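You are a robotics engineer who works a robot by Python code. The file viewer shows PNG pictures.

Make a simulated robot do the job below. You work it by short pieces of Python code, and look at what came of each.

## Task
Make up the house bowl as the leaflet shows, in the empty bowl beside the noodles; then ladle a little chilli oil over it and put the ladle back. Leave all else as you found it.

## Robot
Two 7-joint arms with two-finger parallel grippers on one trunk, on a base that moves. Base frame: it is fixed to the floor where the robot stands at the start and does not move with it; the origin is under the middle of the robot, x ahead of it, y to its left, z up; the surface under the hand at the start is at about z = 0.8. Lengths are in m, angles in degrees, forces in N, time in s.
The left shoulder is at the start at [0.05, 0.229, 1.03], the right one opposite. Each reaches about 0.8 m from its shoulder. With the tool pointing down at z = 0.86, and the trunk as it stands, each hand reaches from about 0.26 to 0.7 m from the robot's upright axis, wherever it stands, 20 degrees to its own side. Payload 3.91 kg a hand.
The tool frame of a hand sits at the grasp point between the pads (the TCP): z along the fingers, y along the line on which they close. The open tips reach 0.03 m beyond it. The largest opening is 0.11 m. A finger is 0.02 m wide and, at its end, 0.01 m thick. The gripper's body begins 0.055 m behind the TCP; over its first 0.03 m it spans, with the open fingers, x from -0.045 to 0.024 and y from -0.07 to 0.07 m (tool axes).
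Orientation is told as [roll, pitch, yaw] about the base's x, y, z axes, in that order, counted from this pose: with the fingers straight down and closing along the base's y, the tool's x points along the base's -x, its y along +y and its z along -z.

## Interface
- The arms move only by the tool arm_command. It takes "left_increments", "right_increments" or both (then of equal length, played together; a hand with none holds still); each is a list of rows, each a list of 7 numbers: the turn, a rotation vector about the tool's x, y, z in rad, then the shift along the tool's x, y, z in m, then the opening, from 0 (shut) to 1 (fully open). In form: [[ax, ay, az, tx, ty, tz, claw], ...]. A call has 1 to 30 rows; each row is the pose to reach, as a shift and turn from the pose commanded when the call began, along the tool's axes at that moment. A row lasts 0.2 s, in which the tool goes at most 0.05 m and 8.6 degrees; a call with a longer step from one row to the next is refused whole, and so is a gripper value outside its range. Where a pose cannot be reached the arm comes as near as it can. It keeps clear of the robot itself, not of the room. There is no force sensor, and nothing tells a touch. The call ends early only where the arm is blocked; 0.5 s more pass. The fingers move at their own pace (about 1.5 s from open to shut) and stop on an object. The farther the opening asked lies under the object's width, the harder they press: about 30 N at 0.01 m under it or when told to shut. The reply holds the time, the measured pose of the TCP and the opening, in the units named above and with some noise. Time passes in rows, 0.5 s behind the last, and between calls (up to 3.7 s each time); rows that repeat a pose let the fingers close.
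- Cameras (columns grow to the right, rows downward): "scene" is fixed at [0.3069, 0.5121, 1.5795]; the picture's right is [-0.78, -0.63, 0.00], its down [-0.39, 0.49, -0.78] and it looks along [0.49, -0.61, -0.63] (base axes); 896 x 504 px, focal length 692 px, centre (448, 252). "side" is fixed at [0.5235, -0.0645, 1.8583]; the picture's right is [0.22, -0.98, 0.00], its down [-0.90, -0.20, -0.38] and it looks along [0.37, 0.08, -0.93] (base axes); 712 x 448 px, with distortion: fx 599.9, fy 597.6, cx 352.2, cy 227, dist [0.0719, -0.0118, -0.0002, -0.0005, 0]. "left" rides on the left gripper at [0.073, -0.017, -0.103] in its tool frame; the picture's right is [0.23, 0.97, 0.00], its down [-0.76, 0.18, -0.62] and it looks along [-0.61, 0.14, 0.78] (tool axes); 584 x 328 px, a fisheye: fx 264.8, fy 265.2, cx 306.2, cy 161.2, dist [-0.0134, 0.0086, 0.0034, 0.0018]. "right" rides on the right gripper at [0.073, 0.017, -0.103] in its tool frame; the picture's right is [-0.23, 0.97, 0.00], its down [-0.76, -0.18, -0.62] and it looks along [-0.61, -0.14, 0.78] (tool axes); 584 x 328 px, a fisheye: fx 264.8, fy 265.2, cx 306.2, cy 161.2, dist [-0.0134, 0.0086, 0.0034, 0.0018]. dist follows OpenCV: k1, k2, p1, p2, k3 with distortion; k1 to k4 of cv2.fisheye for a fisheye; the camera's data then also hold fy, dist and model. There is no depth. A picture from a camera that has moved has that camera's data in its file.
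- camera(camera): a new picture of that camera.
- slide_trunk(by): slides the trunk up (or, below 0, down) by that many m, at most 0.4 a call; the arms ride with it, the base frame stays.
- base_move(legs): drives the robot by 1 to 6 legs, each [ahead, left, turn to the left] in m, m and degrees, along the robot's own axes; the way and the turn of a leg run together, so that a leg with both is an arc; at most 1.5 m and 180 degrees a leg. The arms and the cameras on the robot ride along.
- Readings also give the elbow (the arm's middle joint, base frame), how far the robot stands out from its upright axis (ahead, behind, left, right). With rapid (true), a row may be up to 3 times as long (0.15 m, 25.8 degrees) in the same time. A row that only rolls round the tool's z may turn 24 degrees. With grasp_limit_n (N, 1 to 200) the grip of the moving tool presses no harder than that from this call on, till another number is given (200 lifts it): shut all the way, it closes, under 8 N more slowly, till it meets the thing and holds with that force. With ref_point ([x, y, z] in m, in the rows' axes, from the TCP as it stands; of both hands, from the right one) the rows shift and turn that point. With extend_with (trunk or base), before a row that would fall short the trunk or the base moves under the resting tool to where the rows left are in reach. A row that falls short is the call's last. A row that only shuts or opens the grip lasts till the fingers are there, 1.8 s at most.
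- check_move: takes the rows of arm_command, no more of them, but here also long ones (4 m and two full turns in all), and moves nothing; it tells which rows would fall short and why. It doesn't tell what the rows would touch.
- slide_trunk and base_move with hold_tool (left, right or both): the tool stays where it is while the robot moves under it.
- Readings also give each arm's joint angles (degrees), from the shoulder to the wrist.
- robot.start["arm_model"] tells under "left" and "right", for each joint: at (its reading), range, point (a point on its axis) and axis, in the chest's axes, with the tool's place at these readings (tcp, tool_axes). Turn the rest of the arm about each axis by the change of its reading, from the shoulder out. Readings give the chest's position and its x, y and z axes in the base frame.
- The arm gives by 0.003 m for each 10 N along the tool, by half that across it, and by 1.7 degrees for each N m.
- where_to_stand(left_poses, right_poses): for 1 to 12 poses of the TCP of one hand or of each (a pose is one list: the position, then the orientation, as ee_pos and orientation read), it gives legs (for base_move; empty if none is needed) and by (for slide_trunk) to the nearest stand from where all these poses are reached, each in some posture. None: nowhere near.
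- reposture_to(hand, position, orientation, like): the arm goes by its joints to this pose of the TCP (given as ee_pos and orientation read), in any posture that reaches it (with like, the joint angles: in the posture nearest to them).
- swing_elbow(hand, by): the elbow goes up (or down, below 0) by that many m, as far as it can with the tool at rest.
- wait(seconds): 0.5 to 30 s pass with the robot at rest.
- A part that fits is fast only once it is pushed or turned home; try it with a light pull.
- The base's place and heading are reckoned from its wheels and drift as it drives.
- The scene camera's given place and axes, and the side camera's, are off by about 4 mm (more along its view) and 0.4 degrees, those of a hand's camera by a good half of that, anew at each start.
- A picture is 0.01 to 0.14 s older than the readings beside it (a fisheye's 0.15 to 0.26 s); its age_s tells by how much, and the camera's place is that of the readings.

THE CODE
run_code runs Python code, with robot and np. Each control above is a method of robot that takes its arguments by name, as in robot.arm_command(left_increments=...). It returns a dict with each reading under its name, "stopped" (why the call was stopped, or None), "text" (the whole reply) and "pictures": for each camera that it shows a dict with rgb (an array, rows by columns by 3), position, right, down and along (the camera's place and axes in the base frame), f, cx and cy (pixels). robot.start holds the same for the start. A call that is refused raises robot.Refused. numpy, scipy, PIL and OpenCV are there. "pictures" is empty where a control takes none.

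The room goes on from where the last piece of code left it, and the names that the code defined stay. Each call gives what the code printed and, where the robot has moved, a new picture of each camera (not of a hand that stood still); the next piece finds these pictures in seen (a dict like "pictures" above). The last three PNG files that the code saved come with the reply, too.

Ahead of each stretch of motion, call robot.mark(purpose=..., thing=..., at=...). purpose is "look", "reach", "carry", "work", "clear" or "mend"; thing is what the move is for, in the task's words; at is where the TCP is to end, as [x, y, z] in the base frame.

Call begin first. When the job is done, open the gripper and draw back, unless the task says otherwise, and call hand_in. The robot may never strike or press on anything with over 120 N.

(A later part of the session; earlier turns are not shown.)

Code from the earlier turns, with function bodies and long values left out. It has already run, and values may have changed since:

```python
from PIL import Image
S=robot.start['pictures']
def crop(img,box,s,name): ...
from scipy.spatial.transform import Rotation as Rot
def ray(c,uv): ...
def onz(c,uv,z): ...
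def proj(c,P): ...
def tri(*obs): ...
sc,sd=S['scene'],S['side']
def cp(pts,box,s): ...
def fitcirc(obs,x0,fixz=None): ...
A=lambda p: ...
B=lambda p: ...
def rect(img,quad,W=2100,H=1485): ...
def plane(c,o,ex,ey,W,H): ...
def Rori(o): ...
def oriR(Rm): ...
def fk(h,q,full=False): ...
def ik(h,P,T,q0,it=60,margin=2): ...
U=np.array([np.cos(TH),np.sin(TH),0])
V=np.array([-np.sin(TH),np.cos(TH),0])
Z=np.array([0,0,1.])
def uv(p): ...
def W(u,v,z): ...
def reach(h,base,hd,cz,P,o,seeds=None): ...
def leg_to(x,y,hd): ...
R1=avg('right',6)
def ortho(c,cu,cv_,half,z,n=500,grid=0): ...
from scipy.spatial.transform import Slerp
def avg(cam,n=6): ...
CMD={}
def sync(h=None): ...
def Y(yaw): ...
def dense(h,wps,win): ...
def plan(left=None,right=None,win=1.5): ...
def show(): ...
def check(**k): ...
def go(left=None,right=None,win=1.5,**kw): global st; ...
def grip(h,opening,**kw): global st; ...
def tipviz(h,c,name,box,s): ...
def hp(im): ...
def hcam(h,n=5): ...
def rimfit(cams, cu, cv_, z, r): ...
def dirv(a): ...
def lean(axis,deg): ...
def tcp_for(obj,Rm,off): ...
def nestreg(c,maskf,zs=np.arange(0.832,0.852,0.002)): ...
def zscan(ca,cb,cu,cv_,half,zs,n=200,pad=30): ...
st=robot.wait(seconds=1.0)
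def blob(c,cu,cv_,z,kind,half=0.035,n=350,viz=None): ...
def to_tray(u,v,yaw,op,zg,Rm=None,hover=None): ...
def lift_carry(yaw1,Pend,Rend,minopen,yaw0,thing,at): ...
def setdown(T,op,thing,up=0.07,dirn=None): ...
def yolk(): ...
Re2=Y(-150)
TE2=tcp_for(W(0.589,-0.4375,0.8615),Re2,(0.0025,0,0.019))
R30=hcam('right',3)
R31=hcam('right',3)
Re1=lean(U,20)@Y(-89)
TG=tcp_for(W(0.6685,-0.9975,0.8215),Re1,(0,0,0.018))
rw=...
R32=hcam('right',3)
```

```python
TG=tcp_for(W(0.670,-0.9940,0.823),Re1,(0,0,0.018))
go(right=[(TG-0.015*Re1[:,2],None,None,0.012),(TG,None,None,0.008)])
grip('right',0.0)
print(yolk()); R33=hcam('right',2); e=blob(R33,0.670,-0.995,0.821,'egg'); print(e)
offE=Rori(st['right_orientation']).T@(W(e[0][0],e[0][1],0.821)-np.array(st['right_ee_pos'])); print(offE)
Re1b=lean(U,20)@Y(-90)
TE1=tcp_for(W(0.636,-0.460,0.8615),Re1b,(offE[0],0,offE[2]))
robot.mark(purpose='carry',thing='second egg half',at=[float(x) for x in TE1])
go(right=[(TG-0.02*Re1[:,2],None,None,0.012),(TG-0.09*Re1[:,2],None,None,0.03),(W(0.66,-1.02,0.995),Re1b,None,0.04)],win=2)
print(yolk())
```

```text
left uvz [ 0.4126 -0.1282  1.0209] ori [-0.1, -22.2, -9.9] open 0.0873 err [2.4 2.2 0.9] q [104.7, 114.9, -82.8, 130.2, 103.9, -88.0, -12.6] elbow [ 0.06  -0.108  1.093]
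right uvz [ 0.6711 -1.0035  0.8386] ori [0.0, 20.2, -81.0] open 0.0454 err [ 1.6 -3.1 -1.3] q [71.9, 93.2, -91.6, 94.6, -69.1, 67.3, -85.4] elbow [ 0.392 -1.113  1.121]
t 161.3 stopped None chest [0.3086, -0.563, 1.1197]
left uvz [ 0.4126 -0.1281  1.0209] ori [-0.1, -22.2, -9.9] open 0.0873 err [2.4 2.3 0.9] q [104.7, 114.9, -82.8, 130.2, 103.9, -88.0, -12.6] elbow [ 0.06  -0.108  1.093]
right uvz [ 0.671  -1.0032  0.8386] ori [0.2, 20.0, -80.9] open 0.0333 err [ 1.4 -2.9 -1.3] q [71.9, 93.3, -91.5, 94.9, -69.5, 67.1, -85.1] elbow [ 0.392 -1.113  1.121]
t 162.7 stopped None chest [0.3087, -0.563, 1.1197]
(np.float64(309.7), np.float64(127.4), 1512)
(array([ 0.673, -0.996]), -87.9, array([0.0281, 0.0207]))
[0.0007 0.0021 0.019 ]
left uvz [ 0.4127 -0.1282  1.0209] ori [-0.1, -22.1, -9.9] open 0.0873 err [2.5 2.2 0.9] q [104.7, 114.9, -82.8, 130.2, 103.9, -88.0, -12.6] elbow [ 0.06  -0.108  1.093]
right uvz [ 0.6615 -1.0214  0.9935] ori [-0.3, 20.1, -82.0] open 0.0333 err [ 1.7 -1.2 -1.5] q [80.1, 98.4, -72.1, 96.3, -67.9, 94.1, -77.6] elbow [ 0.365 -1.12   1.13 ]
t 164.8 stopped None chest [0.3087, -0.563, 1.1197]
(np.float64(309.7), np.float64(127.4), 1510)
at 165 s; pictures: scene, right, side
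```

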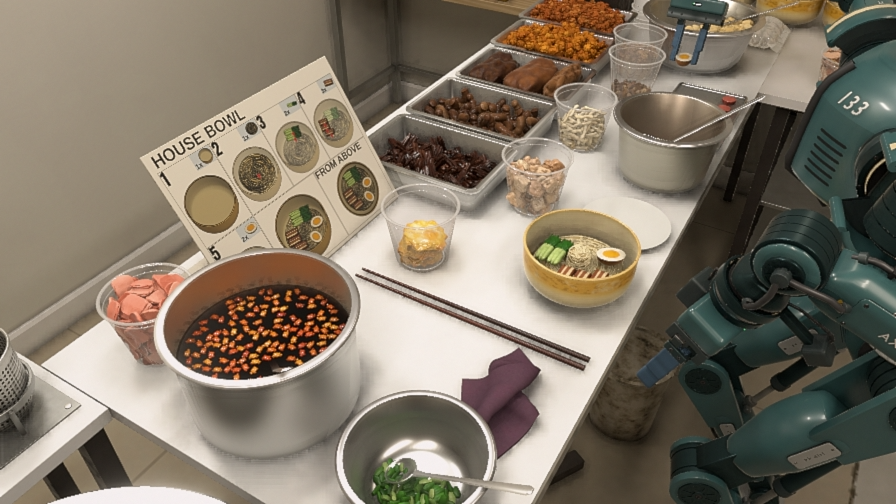

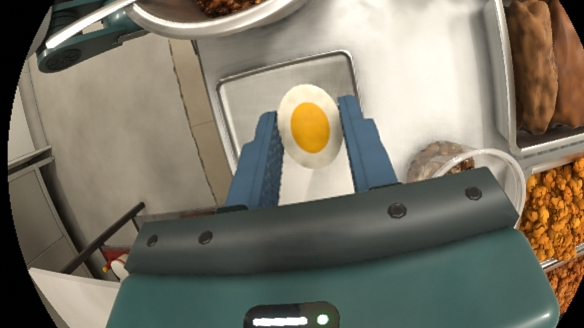

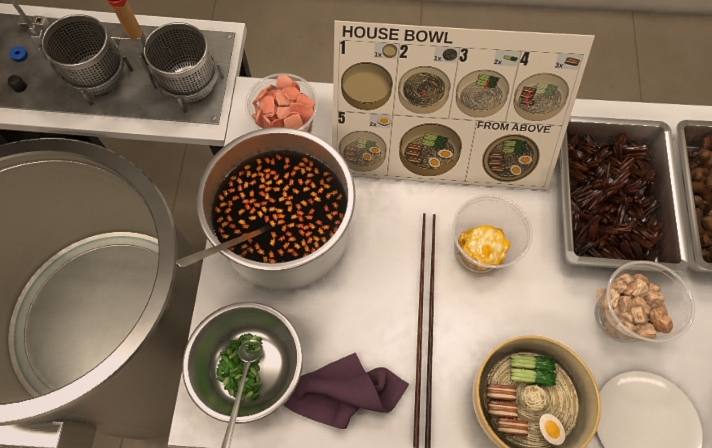

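```python
go(right=[(W(0.655,-0.93,1.005),None,None,0.042),(W(0.645,-0.62,1.005),None,None,0.042),(W(0.637,-0.485,0.965),None,None,0.042),(TE1+0.04*Z,None,None,0.025)],win=2)
R34=hcam('right',3); print(yolk())
Image.fromarray(np.hstack([ortho(R34,0.63,-0.44,0.08,z,700,0.02) for z in (0.856,0.9015)])).save('a.png')
```

```text
left uvz [ 0.4126 -0.1281  1.0209] ori [-0.1, -22.2, -9.9] open 0.0873 err [2.4 2.3 0.9] q [104.1, 114.9, -82.4, 130.2, 104.0, -87.8, -12.7] elbow [ 0.061 -0.103  1.093]
right uvz [ 0.6357 -0.4694  0.9177] ori [-0.3, 20.1, -82.0] open 0.0333 err [-0.  -2.2 -1.4] q [82.5, 19.9, -85.6, 101.4, -97.5, 73.2, 3.2] elbow [ 0.632 -0.836  1.082]
t 168.6 stopped None chest [0.3087, -0.563, 1.1196]
(np.float64(309.1), np.float64(128.5), 1489)
at 169 s; pictures: scene, right, side, a.png
```

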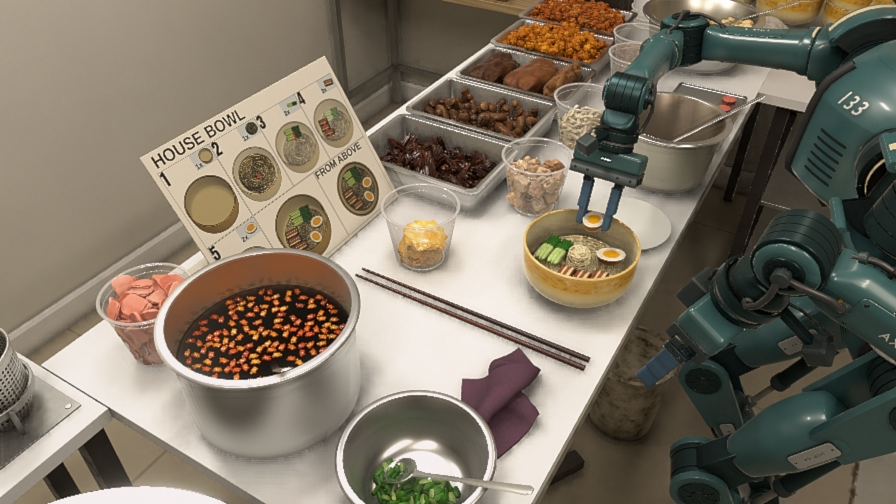

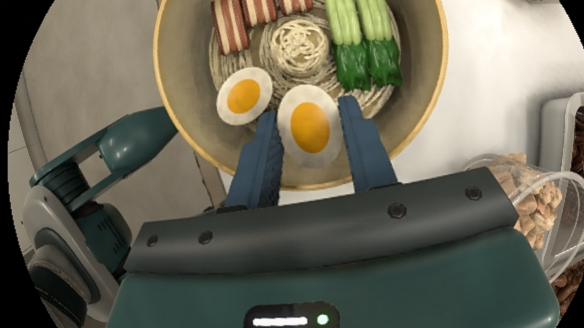

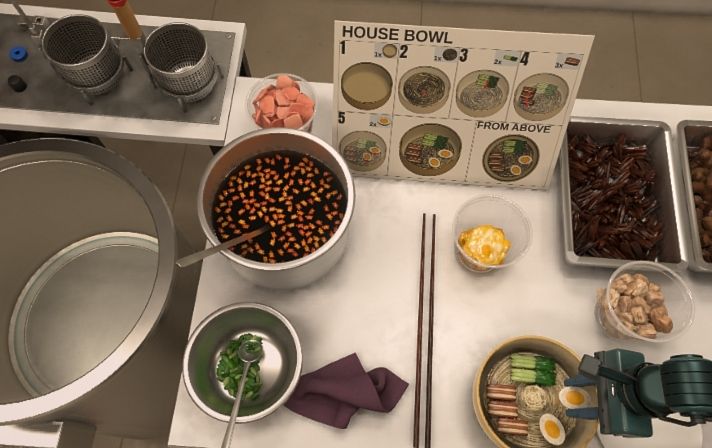

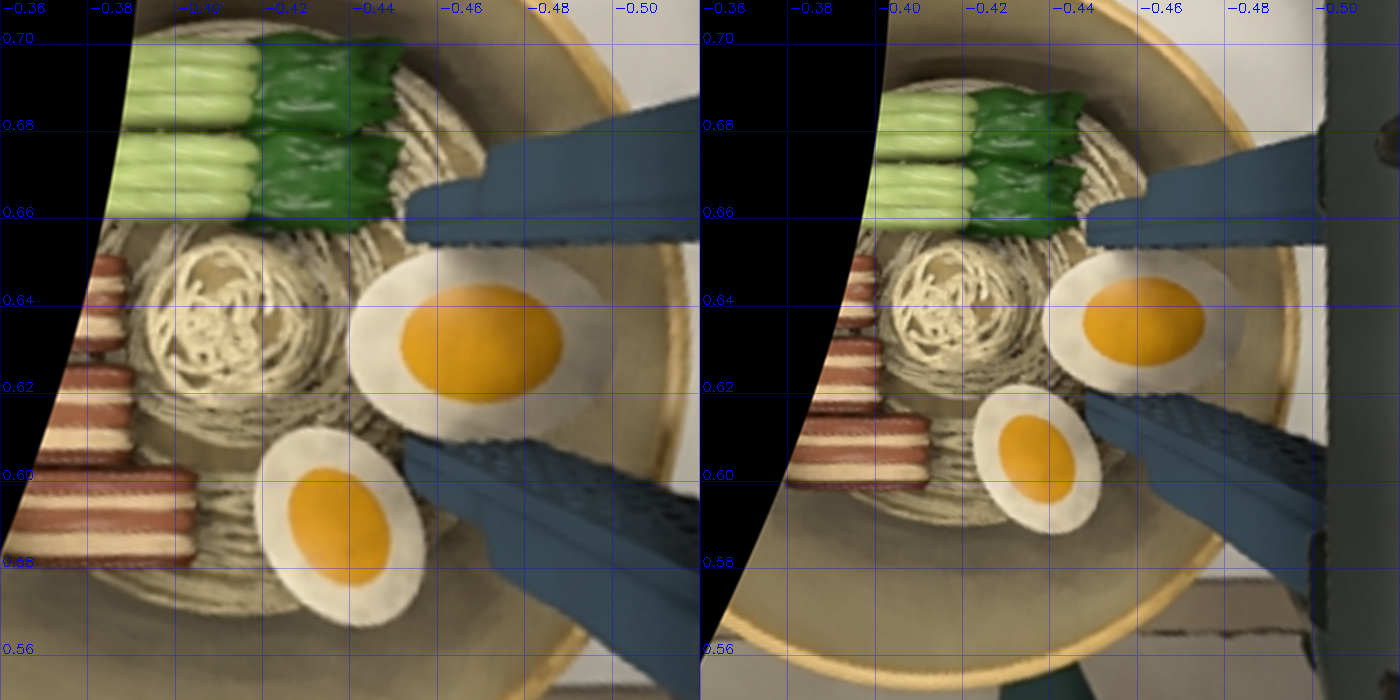

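```python
setdown(TE1-0.0005*U+0.0005*Z,0.0385,'second egg half',up=0.08,dirn=(Z-0.1*V))
R35=hcam('right',3); sd9=avg('side',4)
Image.fromarray(np.hstack([ortho(R35,0.635,-0.42,0.1,0.856,700,0.02),ortho(sd9,0.647,-0.414,0.1,0.852,700,0.02)])).save('a.png')
```

```text
left uvz [ 0.4126 -0.1281  1.0209] ori [-0.1, -22.2, -9.9] open 0.0873 err [2.4 2.3 0.9] q [104.1, 114.9, -82.4, 130.2, 104.0, -87.8, -12.7] elbow [ 0.061 -0.103  1.093]
right uvz [ 0.6348 -0.4669  0.8799] ori [-0.2, 20.0, -82.2] open 0.0333 err [-0.7  0.2  0.3] q [78.8, 19.5, -88.2, 100.3, -101.5, 69.9, 2.8] elbow [ 0.629 -0.831  1.06 ]
t 170.1 stopped None chest [0.3087, -0.563, 1.1196]
left uvz [ 0.4126 -0.1281  1.0209] ori [-0.1, -22.1, -9.9] open 0.0873 err [2.4 2.3 0.9] q [104.1, 114.9, -82.4, 130.2, 104.0, -87.8, -12.7] elbow [ 0.061 -0.103  1.093]
right uvz [ 0.6348 -0.4668  0.8798] ori [-0.2, 20.0, -82.2] open 0.0382 err [-0.7  0.3  0.2] q [78.8, 19.5, -88.2, 100.3, -101.5, 69.9, 2.8] elbow [ 0.629 -0.831  1.06 ]
t 170.6 stopped None chest [0.3087, -0.563, 1.1196]
left uvz [ 0.4126 -0.1281  1.0209] ori [-0.1, -22.1, -9.9] open 0.0873 err [2.4 2.3 0.9] q [104.1, 114.9, -82.4, 130.2, 104.0, -87.8, -12.7] elbow [ 0.061 -0.103  1.093]
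right uvz [ 0.6327 -0.4751  0.9607] ori [-0.2, 20.0, -82.2] open 0.0382 err [-2.8 -0.2  1.1] q [86.0, 20.8, -82.0, 102.9, -93.3, 77.2, 3.8] elbow [ 0.636 -0.838  1.1  ]
t 172.1 stopped None chest [0.3087, -0.563, 1.1196]
at 172 s; pictures: scene, right, side, a.png
```

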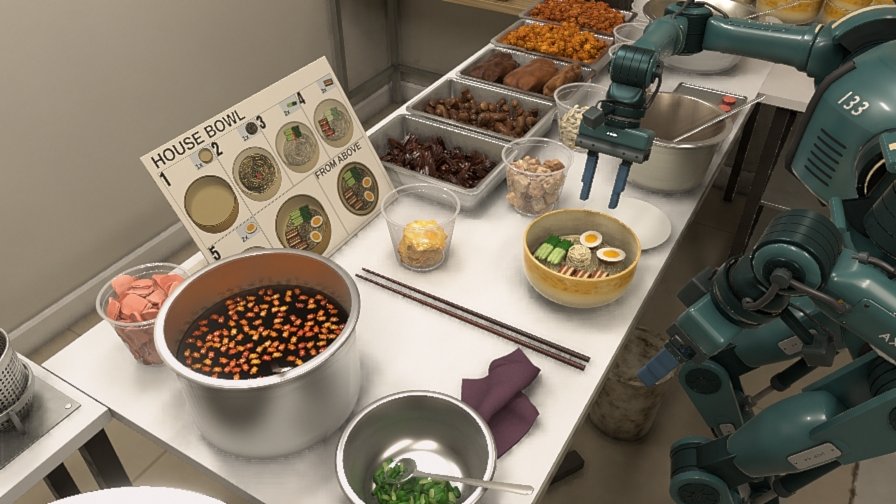

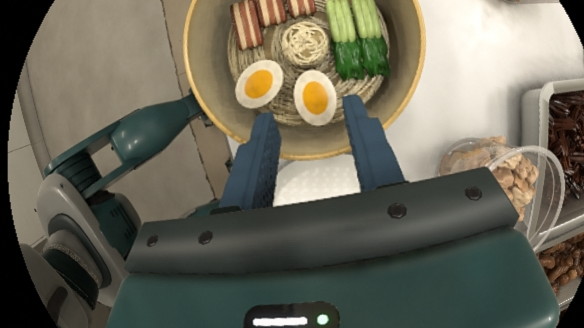

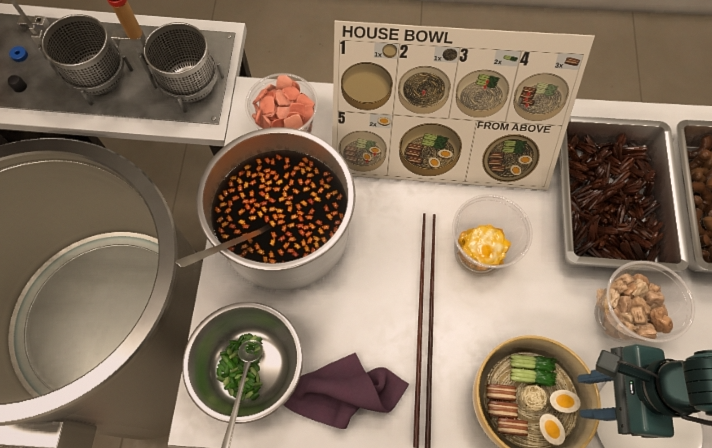

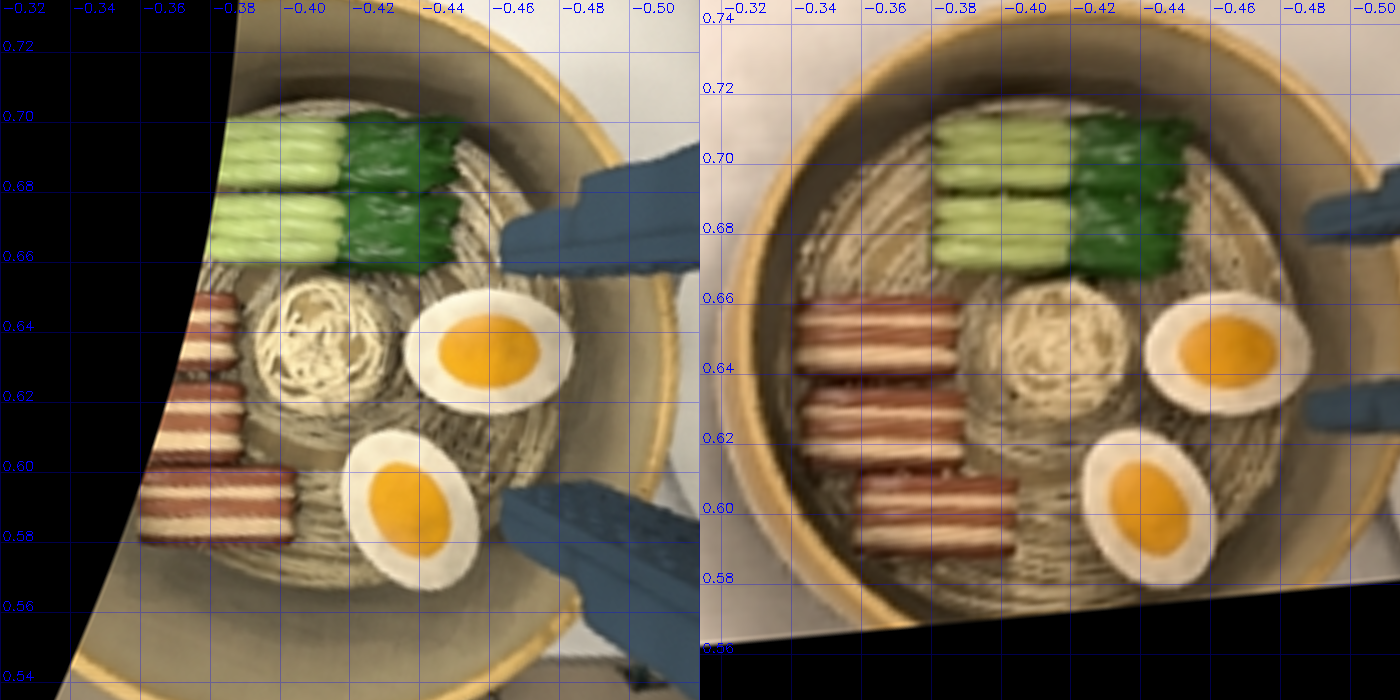

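```python
sc9=avg('scene',6)
crop(sd9['rgb'],(165,205,295,285),10,'a.png'); crop(sc9['rgb'],(250,345,320,395),16,'b.png')
crop(R1['rgb'],(50,0,230,110),7,'c.png')
HE=np.array([0.7412,0.2409,1.0346]); print(uv(HE))
for z in (0.955,0.96): print('rim contact',uv(onz(sd,A([(345,832)]),z)))
print('oil entry',uv(onz(sd,A([(665,700)]),0.888)),uv(onz(sc,B([(665,660)]),0.888)))
print('boiler',[uv(p).round(3) for p in onz(sd,[(178,270),(150,180),(120,380),(20,420),(60,138)],0.85)])
print('spoon',tri((sc,(530,490)),(S['right'],(476,26))))
```

```text
[0.767  0.1381 1.0346]
rim contact [0.8227 0.107  0.955 ]
rim contact [0.8209 0.1057 0.96  ]
oil entry [0.8939 0.0396 0.888 ] [0.8981 0.0504 0.888 ]
boiler [array([0.813, 0.196, 0.85 ]), array([0.983, 0.281, 0.85 ]), array([0.621, 0.252, 0.85 ]), array([0.55, 0.39, 0.85]), array([1.057, 0.466, 0.85 ])]
spoon (array([0.5025, 0.1269, 0.907 ]), [0.0019, 0.0019])
at 172 s; pictures: a.png, b.png, c.png
```

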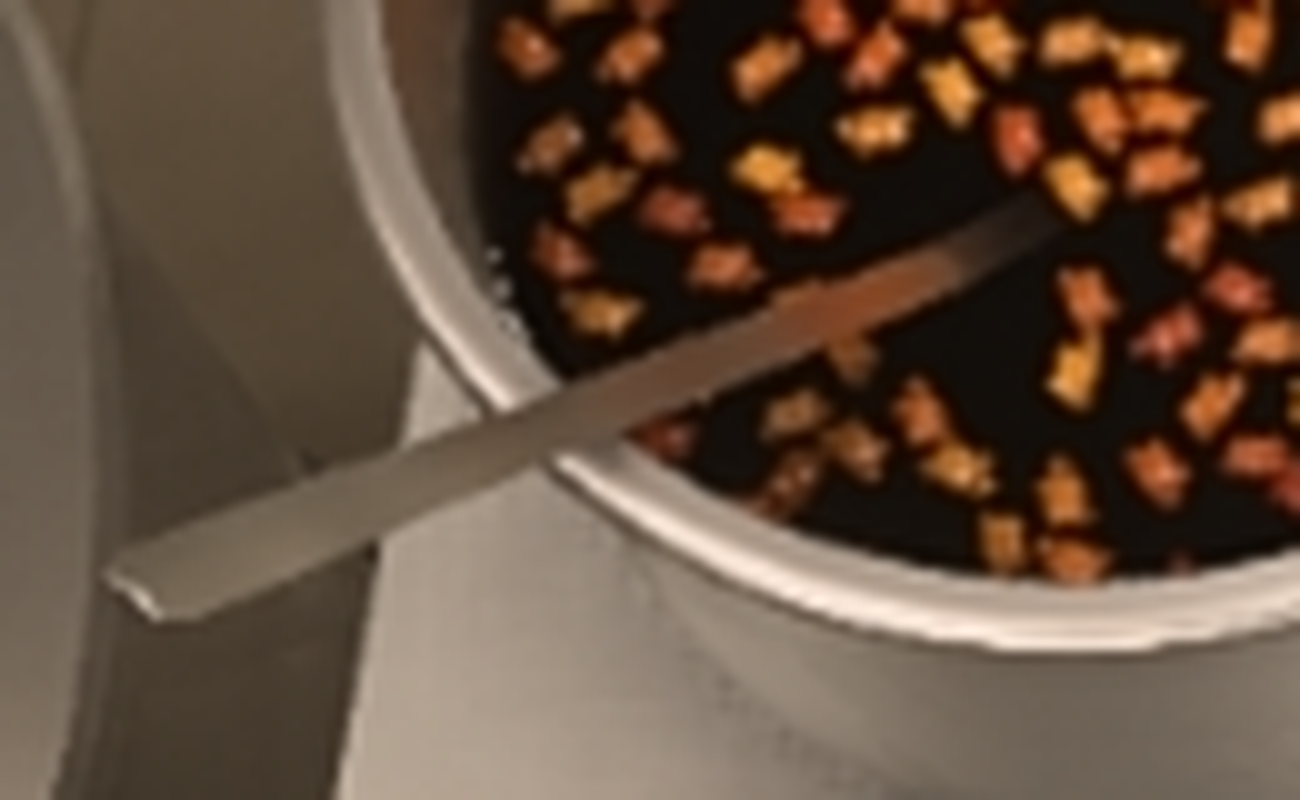

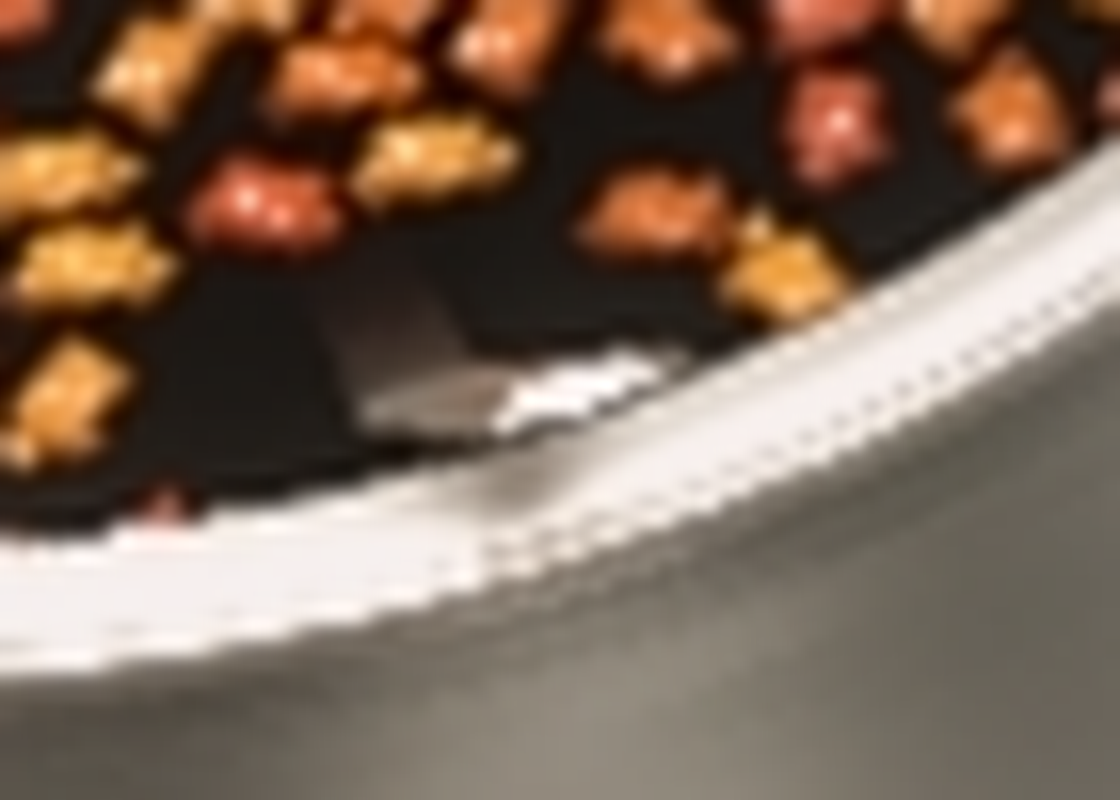

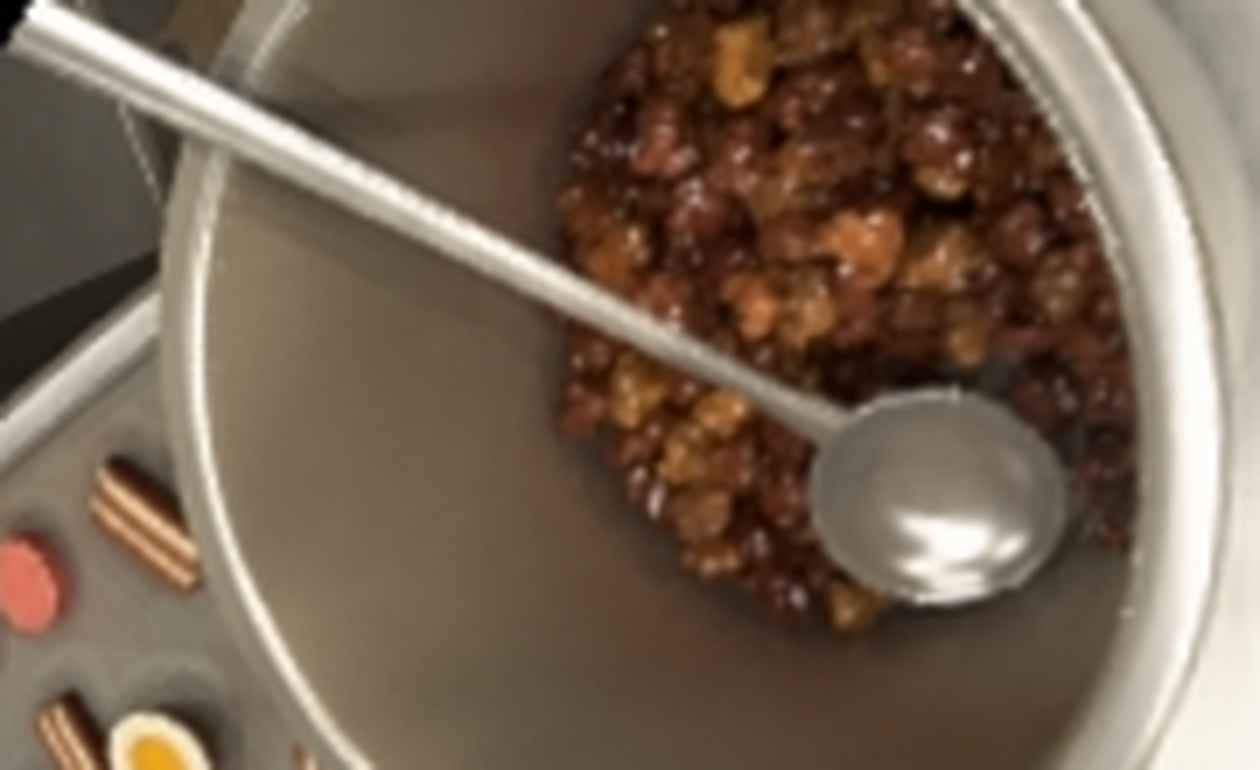

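```python
def HR(az,slope,roll):
    # tool z along the handle; roll 0: tool y sideways (camera underneath), roll +-90: tool y in the vertical plane
    z=np.cos(np.radians(slope))*dirv(az)-np.sin(np.radians(slope))*Z; y=dirv(az+90); x=np.cross(y,z)
    return np.c_[x,y,z]@Rot.from_euler('z',roll,degrees=True).as_matrix()
def seq_ik(h,base,hd,cz,poses,q0):
    q=np.array(q0,float); out=[]
    Rb=Rot.from_euler('z',hd,degrees=True).as_matrix(); o=np.array([base[0],base[1],cz])
    for i,(n,P,Rm) in enumerate(poses):
        if i==0: steps=[(P,Rm)]
        else:
            sl=Slerp([0,1],Rot.from_matrix([poses[i-1][2],Rm])); steps=[(poses[i-1][1]+(P-poses[i-1][1])*s,sl(s).as_matrix()) for s in np.linspace(0,1,9)[1:]]
        em=0
        for p,r in steps: q,e=ik(h,Rb.T@(p-o),Rb.T@r,q); em=max(em,e)
        el=Rb@fk(h,q,True)[2][3]+o
        print('  ',n,q.round(0),round(em,3),'elbow',uv(el).round(2))
for roll in (90,-90):
  for (bu,bv,hd,cz) in [(0.25,-0.25,0,1.25),(0.27,-0.20,-15,1.25)]:
    print('roll',roll,bu,bv,hd,cz,'cam side v:',(HR(-32,49,roll)[:,0]@V).round(2))
    b=W(bu,bv,0); Rb=Rot.from_euler('z',hd-12.2,degrees=True).as_matrix()
    P0=b+Rb@(CMD['left'][0]-W(0.23,-0.6,0))+Z*(cz-1.12); R0=Rb@CMD['left'][1]
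    az=-80; cup=W(0.645,-0.412,0.93); Rl=HR(az,49,roll); arm=-0.235*dirv(az)+0.187*Z
    poses=[('start',P0,R0),('grasp',W(0.784,0.128,1.012),HR(-32,49,roll)),('lift',W(0.77,0.135,1.21),HR(-32,49,roll)),('bowl',cup+arm,Rl)]
    seq_ik('left',b,hd+7.8,cz,poses,st['left_joint angles'])
    for sg in (1,-1):
        ps=[]
        for th in (0,40,80):
            Q=lean(dirv(az),sg*th); yawc=-sg*np.degrees(np.arctan2(0.187*np.sin(np.radians(th)),0.235))*-1
            a=Q@arm; a2=np.degrees(np.arctan2(-a@V,-a@U)); Q=lean(Z,az-a2)@Q
            ps.append(('pour%d'%(sg*th),cup+Q@arm,Q@Rl))
        qq=ik('left',Rot.from_euler('z',hd+7.8,degrees=True).as_matrix().T@(ps[0][1]-b-cz*Z),Rot.from_euler('z',hd+7.8,degrees=True).as_matrix().T@Rl,[100,70,-90,110,90,-70,0])[0]
        seq_ik('left',b,hd+7.8,cz,ps,qq)
```

```text
roll 90 0.25 -0.25 0 1.25 cam side v: 0.85
   start [104. 116. -82. 131. 104. -88. -13.] 0.0 elbow [0.19 0.27 1.22]
   grasp [  90.   74. -107.   94.  103.  -33. -112.] 0.0 elbow [0.4  0.27 1.24]
   lift [ 111.   77.  -96.   96.  106.  -64. -104.] 0.0 elbow [0.38 0.28 1.28]
   bowl [ 102.   56. -101.  132.   99.  -44.  -97.] 0.0 elbow [0.49 0.23 1.28]
   pour0 [ 92.  57. -90. 132.  96. -50. -96.] 0.0 elbow [0.49 0.23 1.26]
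   pour40 [  81.   70.  -97.  138.   80.  -28. -146.] 0.0 elbow [0.42 0.26 1.23]
   pour80 [  69.   66. -124.  116.   47.   33. -170.] 0.0 elbow [0.43 0.26 1.19]
   pour0 [ 92.  57. -90. 132.  96. -50. -96.] 0.0 elbow [0.49 0.23 1.26]
   pour-40 [ 79.  67. -92. 127. 117. -38. -86.] 0.0 elbow [0.44 0.26 1.22]
   pour-80 [  35.   63.  -74.  104.  162.  -47. -125.] 0.0 elbow [0.4  0.25 1.13]
roll 90 0.27 -0.2 -15 1.25 cam side v: 0.85
   start [104. 116. -82. 131. 104. -88. -13.] 0.0 elbow [0.34 0.32 1.22]
   grasp [  98.  102. -115.  114.   85.  -34.  -95.] 0.0 elbow [0.42 0.32 1.24]
   lift [111. 103. -87. 115.  98. -72. -93.] 0.0 elbow [0.41 0.32 1.23]
   bowl [ 83.  66. -79. 142.  85. -55. -78.] 0.018 elbow [0.59 0.24 1.24]
   pour0 [ 81.  66. -77. 142.  85. -56. -78.] 0.018 elbow [0.59 0.24 1.23]
   pour40 [  -2.   48.   -6.  142.   70.  -64. -154.] 0.047 elbow [0.45 0.22 1.04]
   pour80 [ -25.   70.  -32.  127.   31.   20. -170.] 0.043 elbow [0.42 0.3  1.14]
   pour0 [ 81.  66. -77. 142.  85. -56. -78.] 0.018 elbow [0.59 0.24 1.23]
   pour-40 [ 29.  79. -44. 142.  94. -37. -65.] 0.017 elbow [0.5  0.29 1.19]
   pour-80 [ -11.   70.  -35.  118.  162.  -36. -132.] 0.0 elbow [0.45 0.29 1.13]
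roll -90 0.25 -0.25 0 1.25 cam side v: -0.85
   start [104. 116. -82. 131. 104. -88. -13.] 0.0 elbow [0.19 0.27 1.22]
   grasp [  89.   74. -106.   94.  103.  -34.   69.] 0.0 elbow [0.4  0.27 1.24]
   lift [110.  77. -94.  96. 105. -64.  76.] 0.0 elbow [0.38 0.28 1.28]
   bowl [100.  56. -99. 132.  99. -45.  83.] 0.0 elbow [0.49 0.23 1.28]
   pour0 [ 93.  57. -91. 132.  97. -49.  84.] 0.0 elbow [0.49 0.23 1.26]
   pour40 [ 82.  70. -98. 138.  80. -27.  34.] 0.0 elbow [0.42 0.26 1.23]
   pour80 [  79.   63. -136.  116.   56.   37.    4.] 0.0 elbow [0.45 0.25 1.21]
   pour0 [ 93.  57. -91. 132.  97. -49.  84.] 0.0 elbow [0.49 0.23 1.26]
   pour-40 [ 80.  67. -93. 127. 118. -38.  93.] 0.0 elbow [0.44 0.26 1.22]
   pour-80 [ 35.  63. -74. 104. 162. -47.  55.] 0.0 elbow [0.4  0.25 1.13]
roll -90 0.27 -0.2 -15 1.25 cam side v: -0.85
   start [104. 116. -82. 131. 104. -88. -13.] 0.0 elbow [0.34 0.32 1.22]
   grasp [  95.  101. -112.  114.   85.  -33.   85.] 0.0 elbow [0.42 0.32 1.24]
   lift [108. 103. -85. 115.  99. -72.  87.] 0.0 elbow [0.41 0.32 1.24]
   bowl [ 80.  65. -76. 142.  85. -56. 102.] 0.018 elbow [0.59 0.24 1.23]
   pour0 [ 81.  66. -77. 142.  85. -56. 102.] 0.018 elbow [0.59 0.24 1.23]
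   pour40 [ -2.  48.  -6. 142.  70. -64.  26.] 0.047 elbow [0.45 0.22 1.04]
   pour80 [-39.  23.   7. 127. 104. -46. -79.] 0.043 elbow [0.25 0.17 1.02]
   pour0 [ 81.  66. -77. 142.  85. -56. 102.] 0.018 elbow [0.59 0.24 1.23]
   pour-40 [ 29.  79. -44. 142.  94. -38. 115.] 0.017 elbow [0.5  0.29 1.19]
   pour-80 [-11.  70. -35. 118. 162. -36.  48.] 0.0 elbow [0.45 0.29 1.13]
at 172 s; pictures: none, as the robot has not moved
```

```python
roll=-90
for (bu,bv,hd,cz) in [(0.19,-0.30,0,1.24),(0.21,-0.30,0,1.24)]:
    print(bu,bv,hd,cz)
    b=W(bu,bv,0); Rb=Rot.from_euler('z',hd-12.2,degrees=True).as_matrix()
    P0=b+Rb@(CMD['left'][0]-W(0.23,-0.6,0))+Z*(cz-1.12); R0=Rb@CMD['left'][1]
    Rgr=HR(-32,49,roll); off=Rgr.T@(0.235*dirv(-35)-0.187*Z); az=-88; cup=W(0.645,-0.412,0.935)
    poses=[('start',P0,R0),('grasp',W(0.784,0.128,1.012),Rgr),('lift',W(0.77,0.135,1.21),Rgr),('lift30',W(0.94,0.02,1.0)-HR(-32,30,roll)@off,HR(-32,30,roll)),('lift65',W(0.94,0.02,1.0)-HR(-32,65,roll)@off,HR(-32,65,roll)),('mid',W(0.78,-0.2,0.99)-HR(-60,49,roll)@off,HR(-60,49,roll)),('bowl',cup-HR(az,49,roll)@off,HR(az,49,roll)),('p60',cup-HR(az,44,roll+60)@off,HR(az,44,roll+60)),('p120',cup-HR(az,36,roll+120)@off,HR(az,36,roll+120))]
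    seq_ik('left',b,hd+7.8,cz,poses,st['left_joint angles'])
n0=HR(az,49,roll).T@Z; print('normal after roll',uv(HR(az,36,roll+120)@n0))
```

```text
0.19 -0.3 0 1.24
   start [104. 116. -82. 131. 104. -88. -13.] 0.0 elbow [0.13 0.22 1.21]
   grasp [  87.   65. -102.   71.  120.  -41.   49.] 0.0 elbow [0.39 0.2  1.23]
   lift [110.  67. -98.  72. 113. -66.  61.] 0.0 elbow [0.37 0.21 1.29]
   lift30 [  92.   88. -100.   86.  141.  -38.   28.] 0.0 elbow [0.27 0.24 1.24]
   lift65 [113.  48. -98.  49. 108. -86.  60.] 0.0 elbow [0.44 0.15 1.33]
   mid [105.  75. -94. 100. 120. -67.  52.] 0.0 elbow [0.34 0.22 1.26]
   bowl [ 98.  54. -95. 104. 122. -59.  44.] 0.0 elbow [0.44 0.17 1.26]
   p60 [ 88.  48. -84.  94. 123. -62. -20.] 0.0 elbow [0.46 0.15 1.24]
   p120 [ 78.  50. -72.  97. 123. -61. -80.] 0.0 elbow [0.45 0.16 1.2 ]
0.21 -0.3 0 1.24
   start [104. 116. -82. 131. 104. -88. -13.] 0.0 elbow [0.15 0.22 1.21]
   grasp [  88.   69. -103.   77.  118.  -40.   51.] 0.0 elbow [0.39 0.21 1.23]
   lift [111.  71. -97.  78. 112. -67.  63.] 0.0 elbow [0.37 0.22 1.28]
   lift30 [  95.   92. -103.   90.  140.  -38.   28.] 0.0 elbow [0.27 0.24 1.24]
   lift65 [114.  53. -96.  57. 107. -86.  63.] 0.0 elbow [0.45 0.16 1.32]
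   mid [105.  79. -93. 104. 119. -67.  54.] 0.0 elbow [0.34 0.23 1.26]
   bowl [ 98.  56. -95. 109. 121. -58.  47.] 0.0 elbow [0.45 0.18 1.26]
   p60 [ 88.  51. -84.  99. 122. -61. -18.] 0.0 elbow [0.47 0.16 1.24]
   p120 [ 78.  53. -73. 102. 122. -59. -78.] 0.0 elbow [0.46 0.17 1.21]
normal after roll [-0.5959  0.7831  0.1782]
at 172 s; pictures: none, as the robot has not moved
```

```python
robot.mark(purpose='reach',thing='ladle',at=[float(x) for x in W(0.775,0.126,1.016)])
st=robot.slide_trunk(by=0.12)
b=W(0.20,-0.30,0); lg=leg_to(b[0],b[1],7.8); print(lg)
st=robot.base_move(legs=[lg]); sync(); show(); print(st['robot x, y, heading'])
L9=hcam('left',4); R36=hcam('right',4)
```

```text
[0.005401485952999563, 0.29827172107761785, -12.3]
left uvz [0.4778 0.112  1.1412] ori [-0.1, -22.0, -21.9] open 0.0873 err [0. 0. 0.] q [105.1, 114.7, -82.6, 130.2, 104.1, -88.5, -12.4] elbow [0.141 0.208 1.211]
right uvz [ 0.6218 -0.274   1.0799] ori [-0.2, 20.0, -94.1] open 0.0382 err [0. 0. 0.] q [86.7, 20.8, -82.4, 102.9, -92.8, 77.0, 3.9] elbow [ 0.55  -0.629  1.226]
t 177.3 stopped None chest [0.2396, -0.28, 1.2373]
[0.2402, -0.2794, 8.1]
at 177 s; pictures: scene, right, left, side
```

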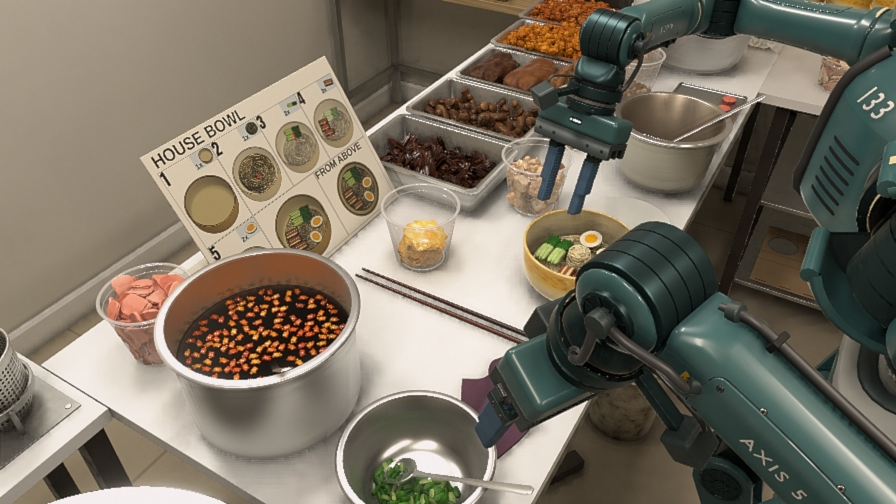

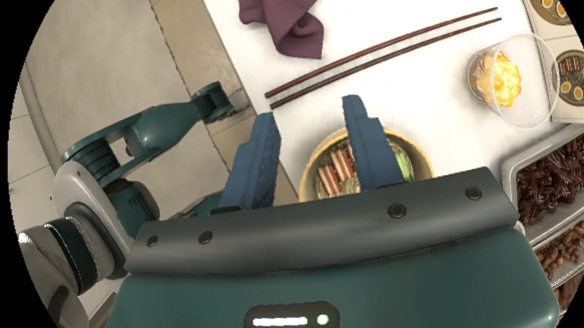

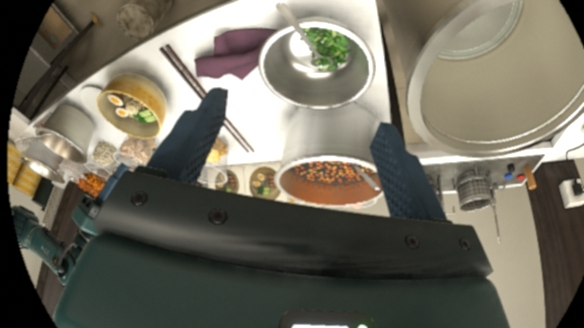

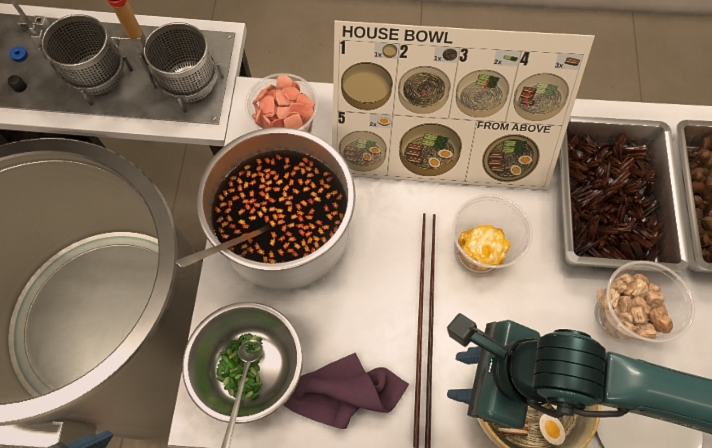

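```python
a=onz(R36,[(501,19),(497,8),(271,106),(266,94)],0.802); f=onz(sc,[(363,269),(356,275),(589,359),(584,368)],0.795)
print(np.array([uv(p) for p in a])); print(np.array([uv(p) for p in f]))
a=onz(L9,[(252,151),(249,153),(162,49),(168,46)],0.802); print(np.array([uv(p) for p in a]))
print(rimfit([L9,R36],0.635,-0.412,0.886,0.092))
```

```text
[[ 0.9642 -0.2528  0.802 ]
 [ 0.9641 -0.233   0.802 ]
 [ 0.544  -0.2537  0.802 ]
 [ 0.5449 -0.2335  0.802 ]]
[[ 0.9818 -0.2507  0.795 ]
 [ 0.9825 -0.2314  0.795 ]
 [ 0.5618 -0.258   0.795 ]
 [ 0.5613 -0.2372  0.795 ]]
[[ 0.9577 -0.2433  0.802 ]
 [ 0.9667 -0.2588  0.802 ]
 [ 0.5451 -0.2581  0.802 ]
 [ 0.5448 -0.2388  0.802 ]]
38 6 (array([ 0.6302, -0.42  ,  0.8829]), np.float64(0.0936580269605822))
at 177 s; pictures: none, as the robot has not moved
```

```python
HEo=W(0.751,0.138,1.039); Rgr=HR(-32,49,-90); hz=Rgr[:,2]
lw=[(HEo-0.10*hz-0.02*U,Rgr,0.04/0.11),(HEo-0.055*hz,None,None,0.025)]
rw=[(W(0.53,-0.62,1.07),lean(U,48)@Y(-95),0.8)]
check(left=lw,right=rw)
go(left=lw,right=rw)
L10=hcam('left',5); sd10=avg('side',4)
crop(L10['rgb'],(180,0,440,200),5,'a.png'); crop(sd10['rgb'],(90,200,300,350),6,'b.png')
```

```text
{'left': 16, 'right': 16}
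every row is in reach
left uvz [0.7198 0.1553 1.0784] ori [-41.3, 0.0, 65.6] open 0.0404 err [-0.3 -1.8 -2.1] q [89.3, 81.7, -91.8, 85.8, 113.3, -52.2, 53.3] elbow [0.314 0.224 1.237]
right uvz [ 0.5311 -0.6198  1.069 ] ori [-5.3, 48.0, -89.5] open 0.0884 err [ 1.1  0.3 -1. ] q [60.5, 95.0, -70.3, 115.3, -43.3, 67.7, -78.4] elbow [ 0.249 -0.851  1.248]
t 181.1 stopped None chest [0.2396, -0.2796, 1.2373]
at 181 s; pictures: scene, right, left, side, a.png, b.png
```

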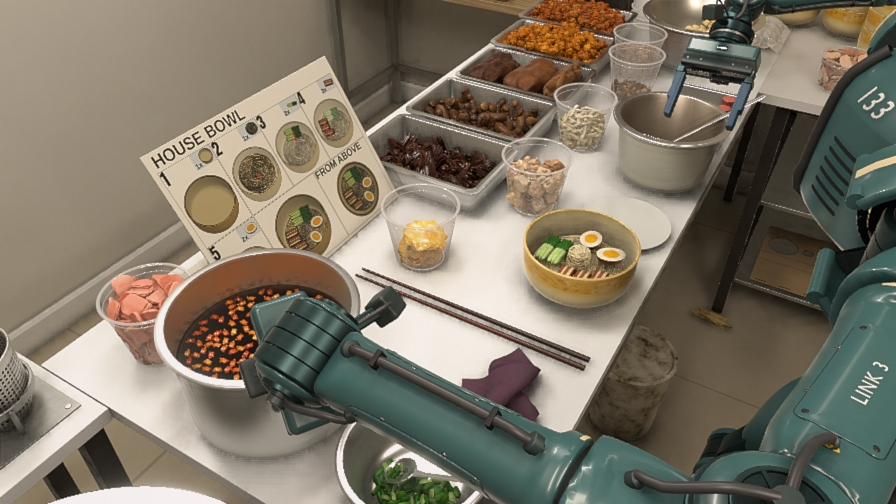

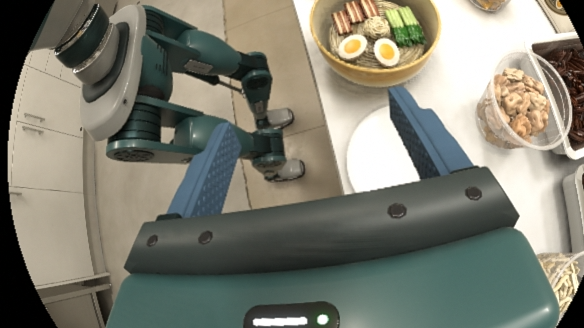

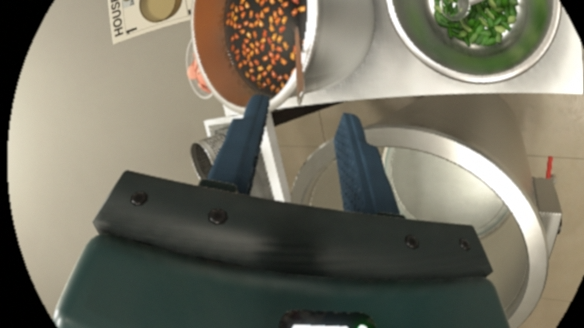

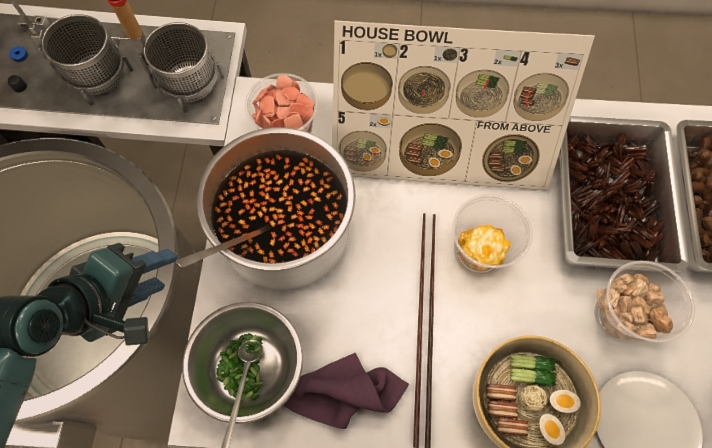

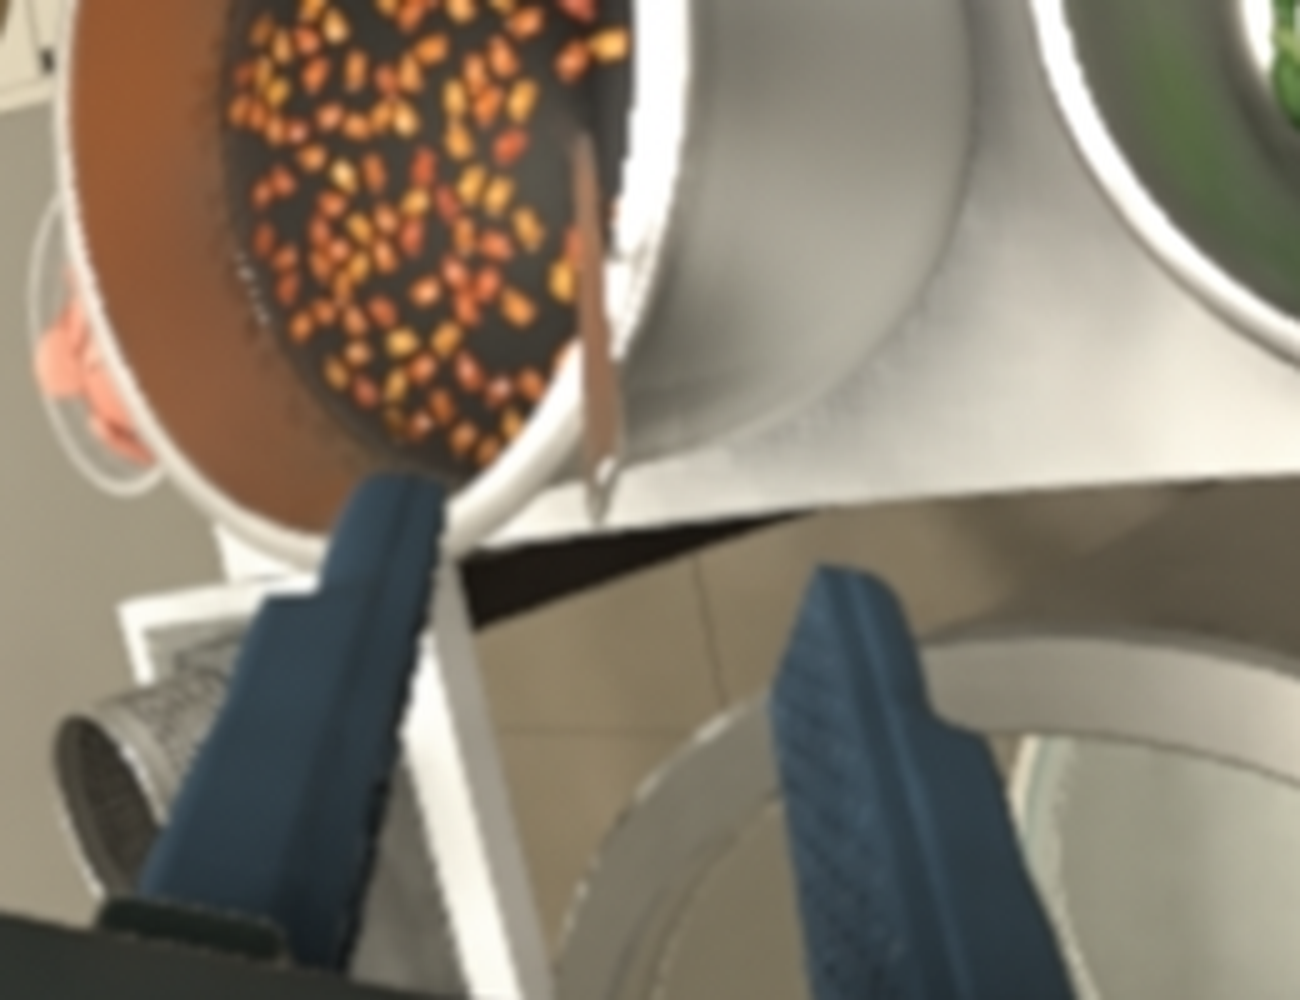

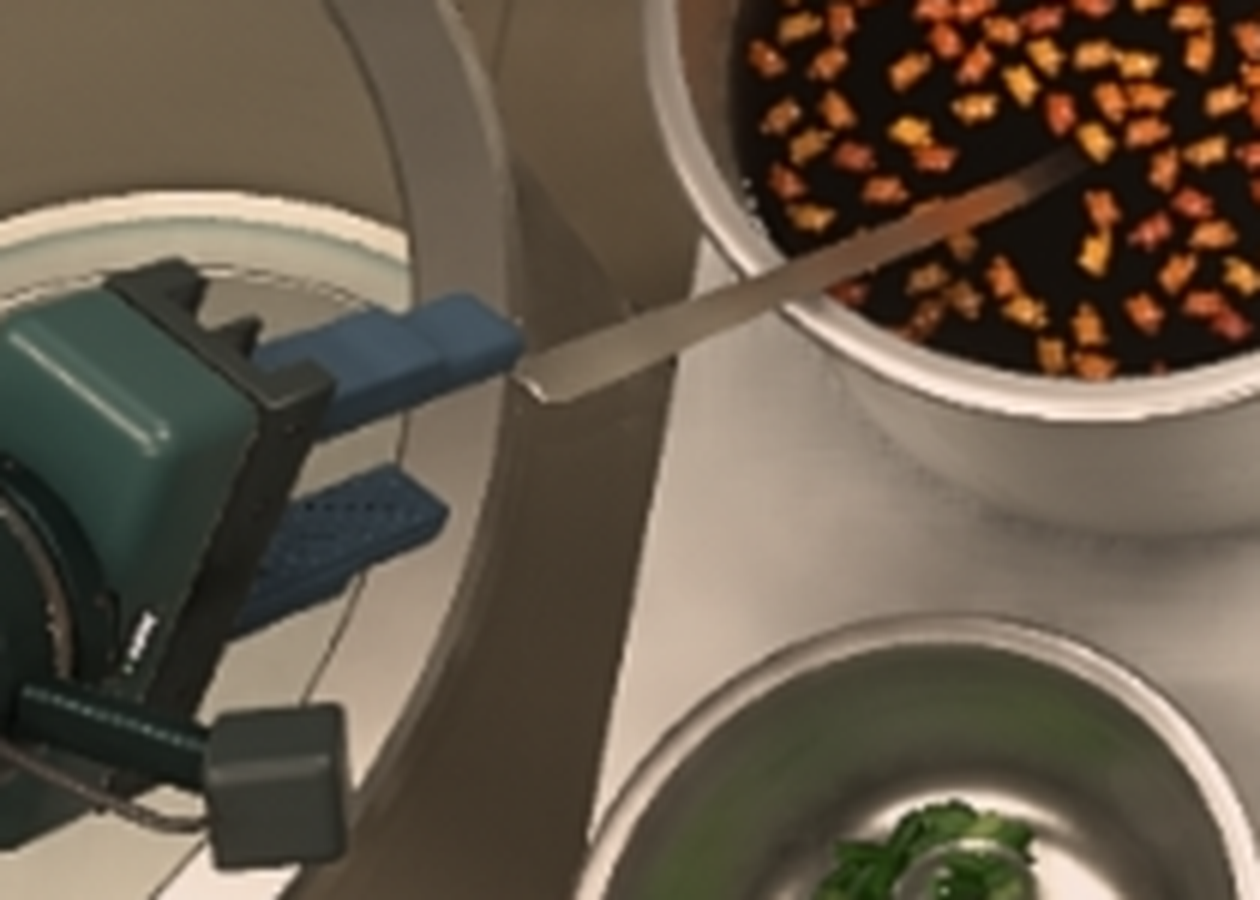

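```python
Pt=np.array(st['left_ee_pos']); Rt=Rori(st['left_orientation'])
C=lambda p:cp(p,(90,200),6); D=lambda p:cp(p,(180,0),5)
tipw=Pt+Rt@np.array([0,0.0202,0.0295]); dz=0.004
o=onz(sd10,C([(419,486)]),tipw[2]-dz); sh=tipw-o; print('shift fixed->odo',uv(sh))
sdO=dict(sd10); sdO['position']=sd10['position']+sh
sp=C([(528,388),(600,358),(680,325),(770,286),(860,247),(950,208),(1010,184),(1070,157)])
lp=D([(603,490),(603,430),(600,360),(593,280),(587,200),(582,140),(578,110)])
def distcurve(q,poly):
    best=1e9
    for a,b in zip(poly[:-1],poly[1:]):
        t=np.clip((q-a)@(b-a)/((b-a)@(b-a)),-0.3 if a is poly[0] else 0,1); best=min(best,np.linalg.norm(a+t*(b-a)-q))
    return best
pts=[]
for s in sp:
    zs=np.arange(0.86,1.07,0.0005); P=np.array([onz(sdO,s,z) for z in zs]); q=proj(L10,P); dd=[distcurve(x,lp) for x in q]; i=int(np.argmin(dd)); pts.append(P[i])
    print(uv(P[i]),round(dd[i],2),'tool',Rt.T@(P[i]-Pt))
e=tri((sdO,sp[0]),(L10,lp[0])); print(uv(e[0]),e[1],Rt.T@(e[0]-Pt))
for s1,l1 in (((513,377),(598,520)),((545,402),(612,462))): e=tri((sdO,C([s1])),(L10,D([l1]))); print(e[1],Rt.T@(e[0]-Pt))
```

```text
shift fixed->odo [-0.0154 -0.0038  0.004 ]
[0.7504 0.1335 1.04  ] 0.05 tool [ 0.0022 -0.0029  0.0536]
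[0.7656 0.124  1.0205] 0.03 tool [ 0.0022 -0.0034  0.0801]
[0.783  0.1125 0.9985] 0.11 tool [ 0.0026 -0.0046  0.1104]
[0.8044 0.0986 0.9725] 0.04 tool [ 0.003  -0.0065  0.1467]
[0.8275 0.0839 0.944 ] 0.09 tool [ 0.0031 -0.0083  0.1862]
[0.8523 0.0679 0.9135] 0.07 tool [ 0.0034 -0.0104  0.2286]
[0.8689 0.0562 0.893 ] 0.07 tool [ 0.0045 -0.0121  0.2574]
[0.8878 0.0443 0.87  ] 0.01 tool [ 0.0044 -0.0137  0.2894]
[0.7507 0.134  1.0396] [0.0003, 0.0003] [ 0.0016 -0.0026  0.0539]
[0.0002, 0.0002] [-0.0031 -0.0024  0.0542]
[0.001, 0.001] [ 0.0065 -0.0022  0.054 ]
at 181 s; pictures: none, as the robot has not moved
```

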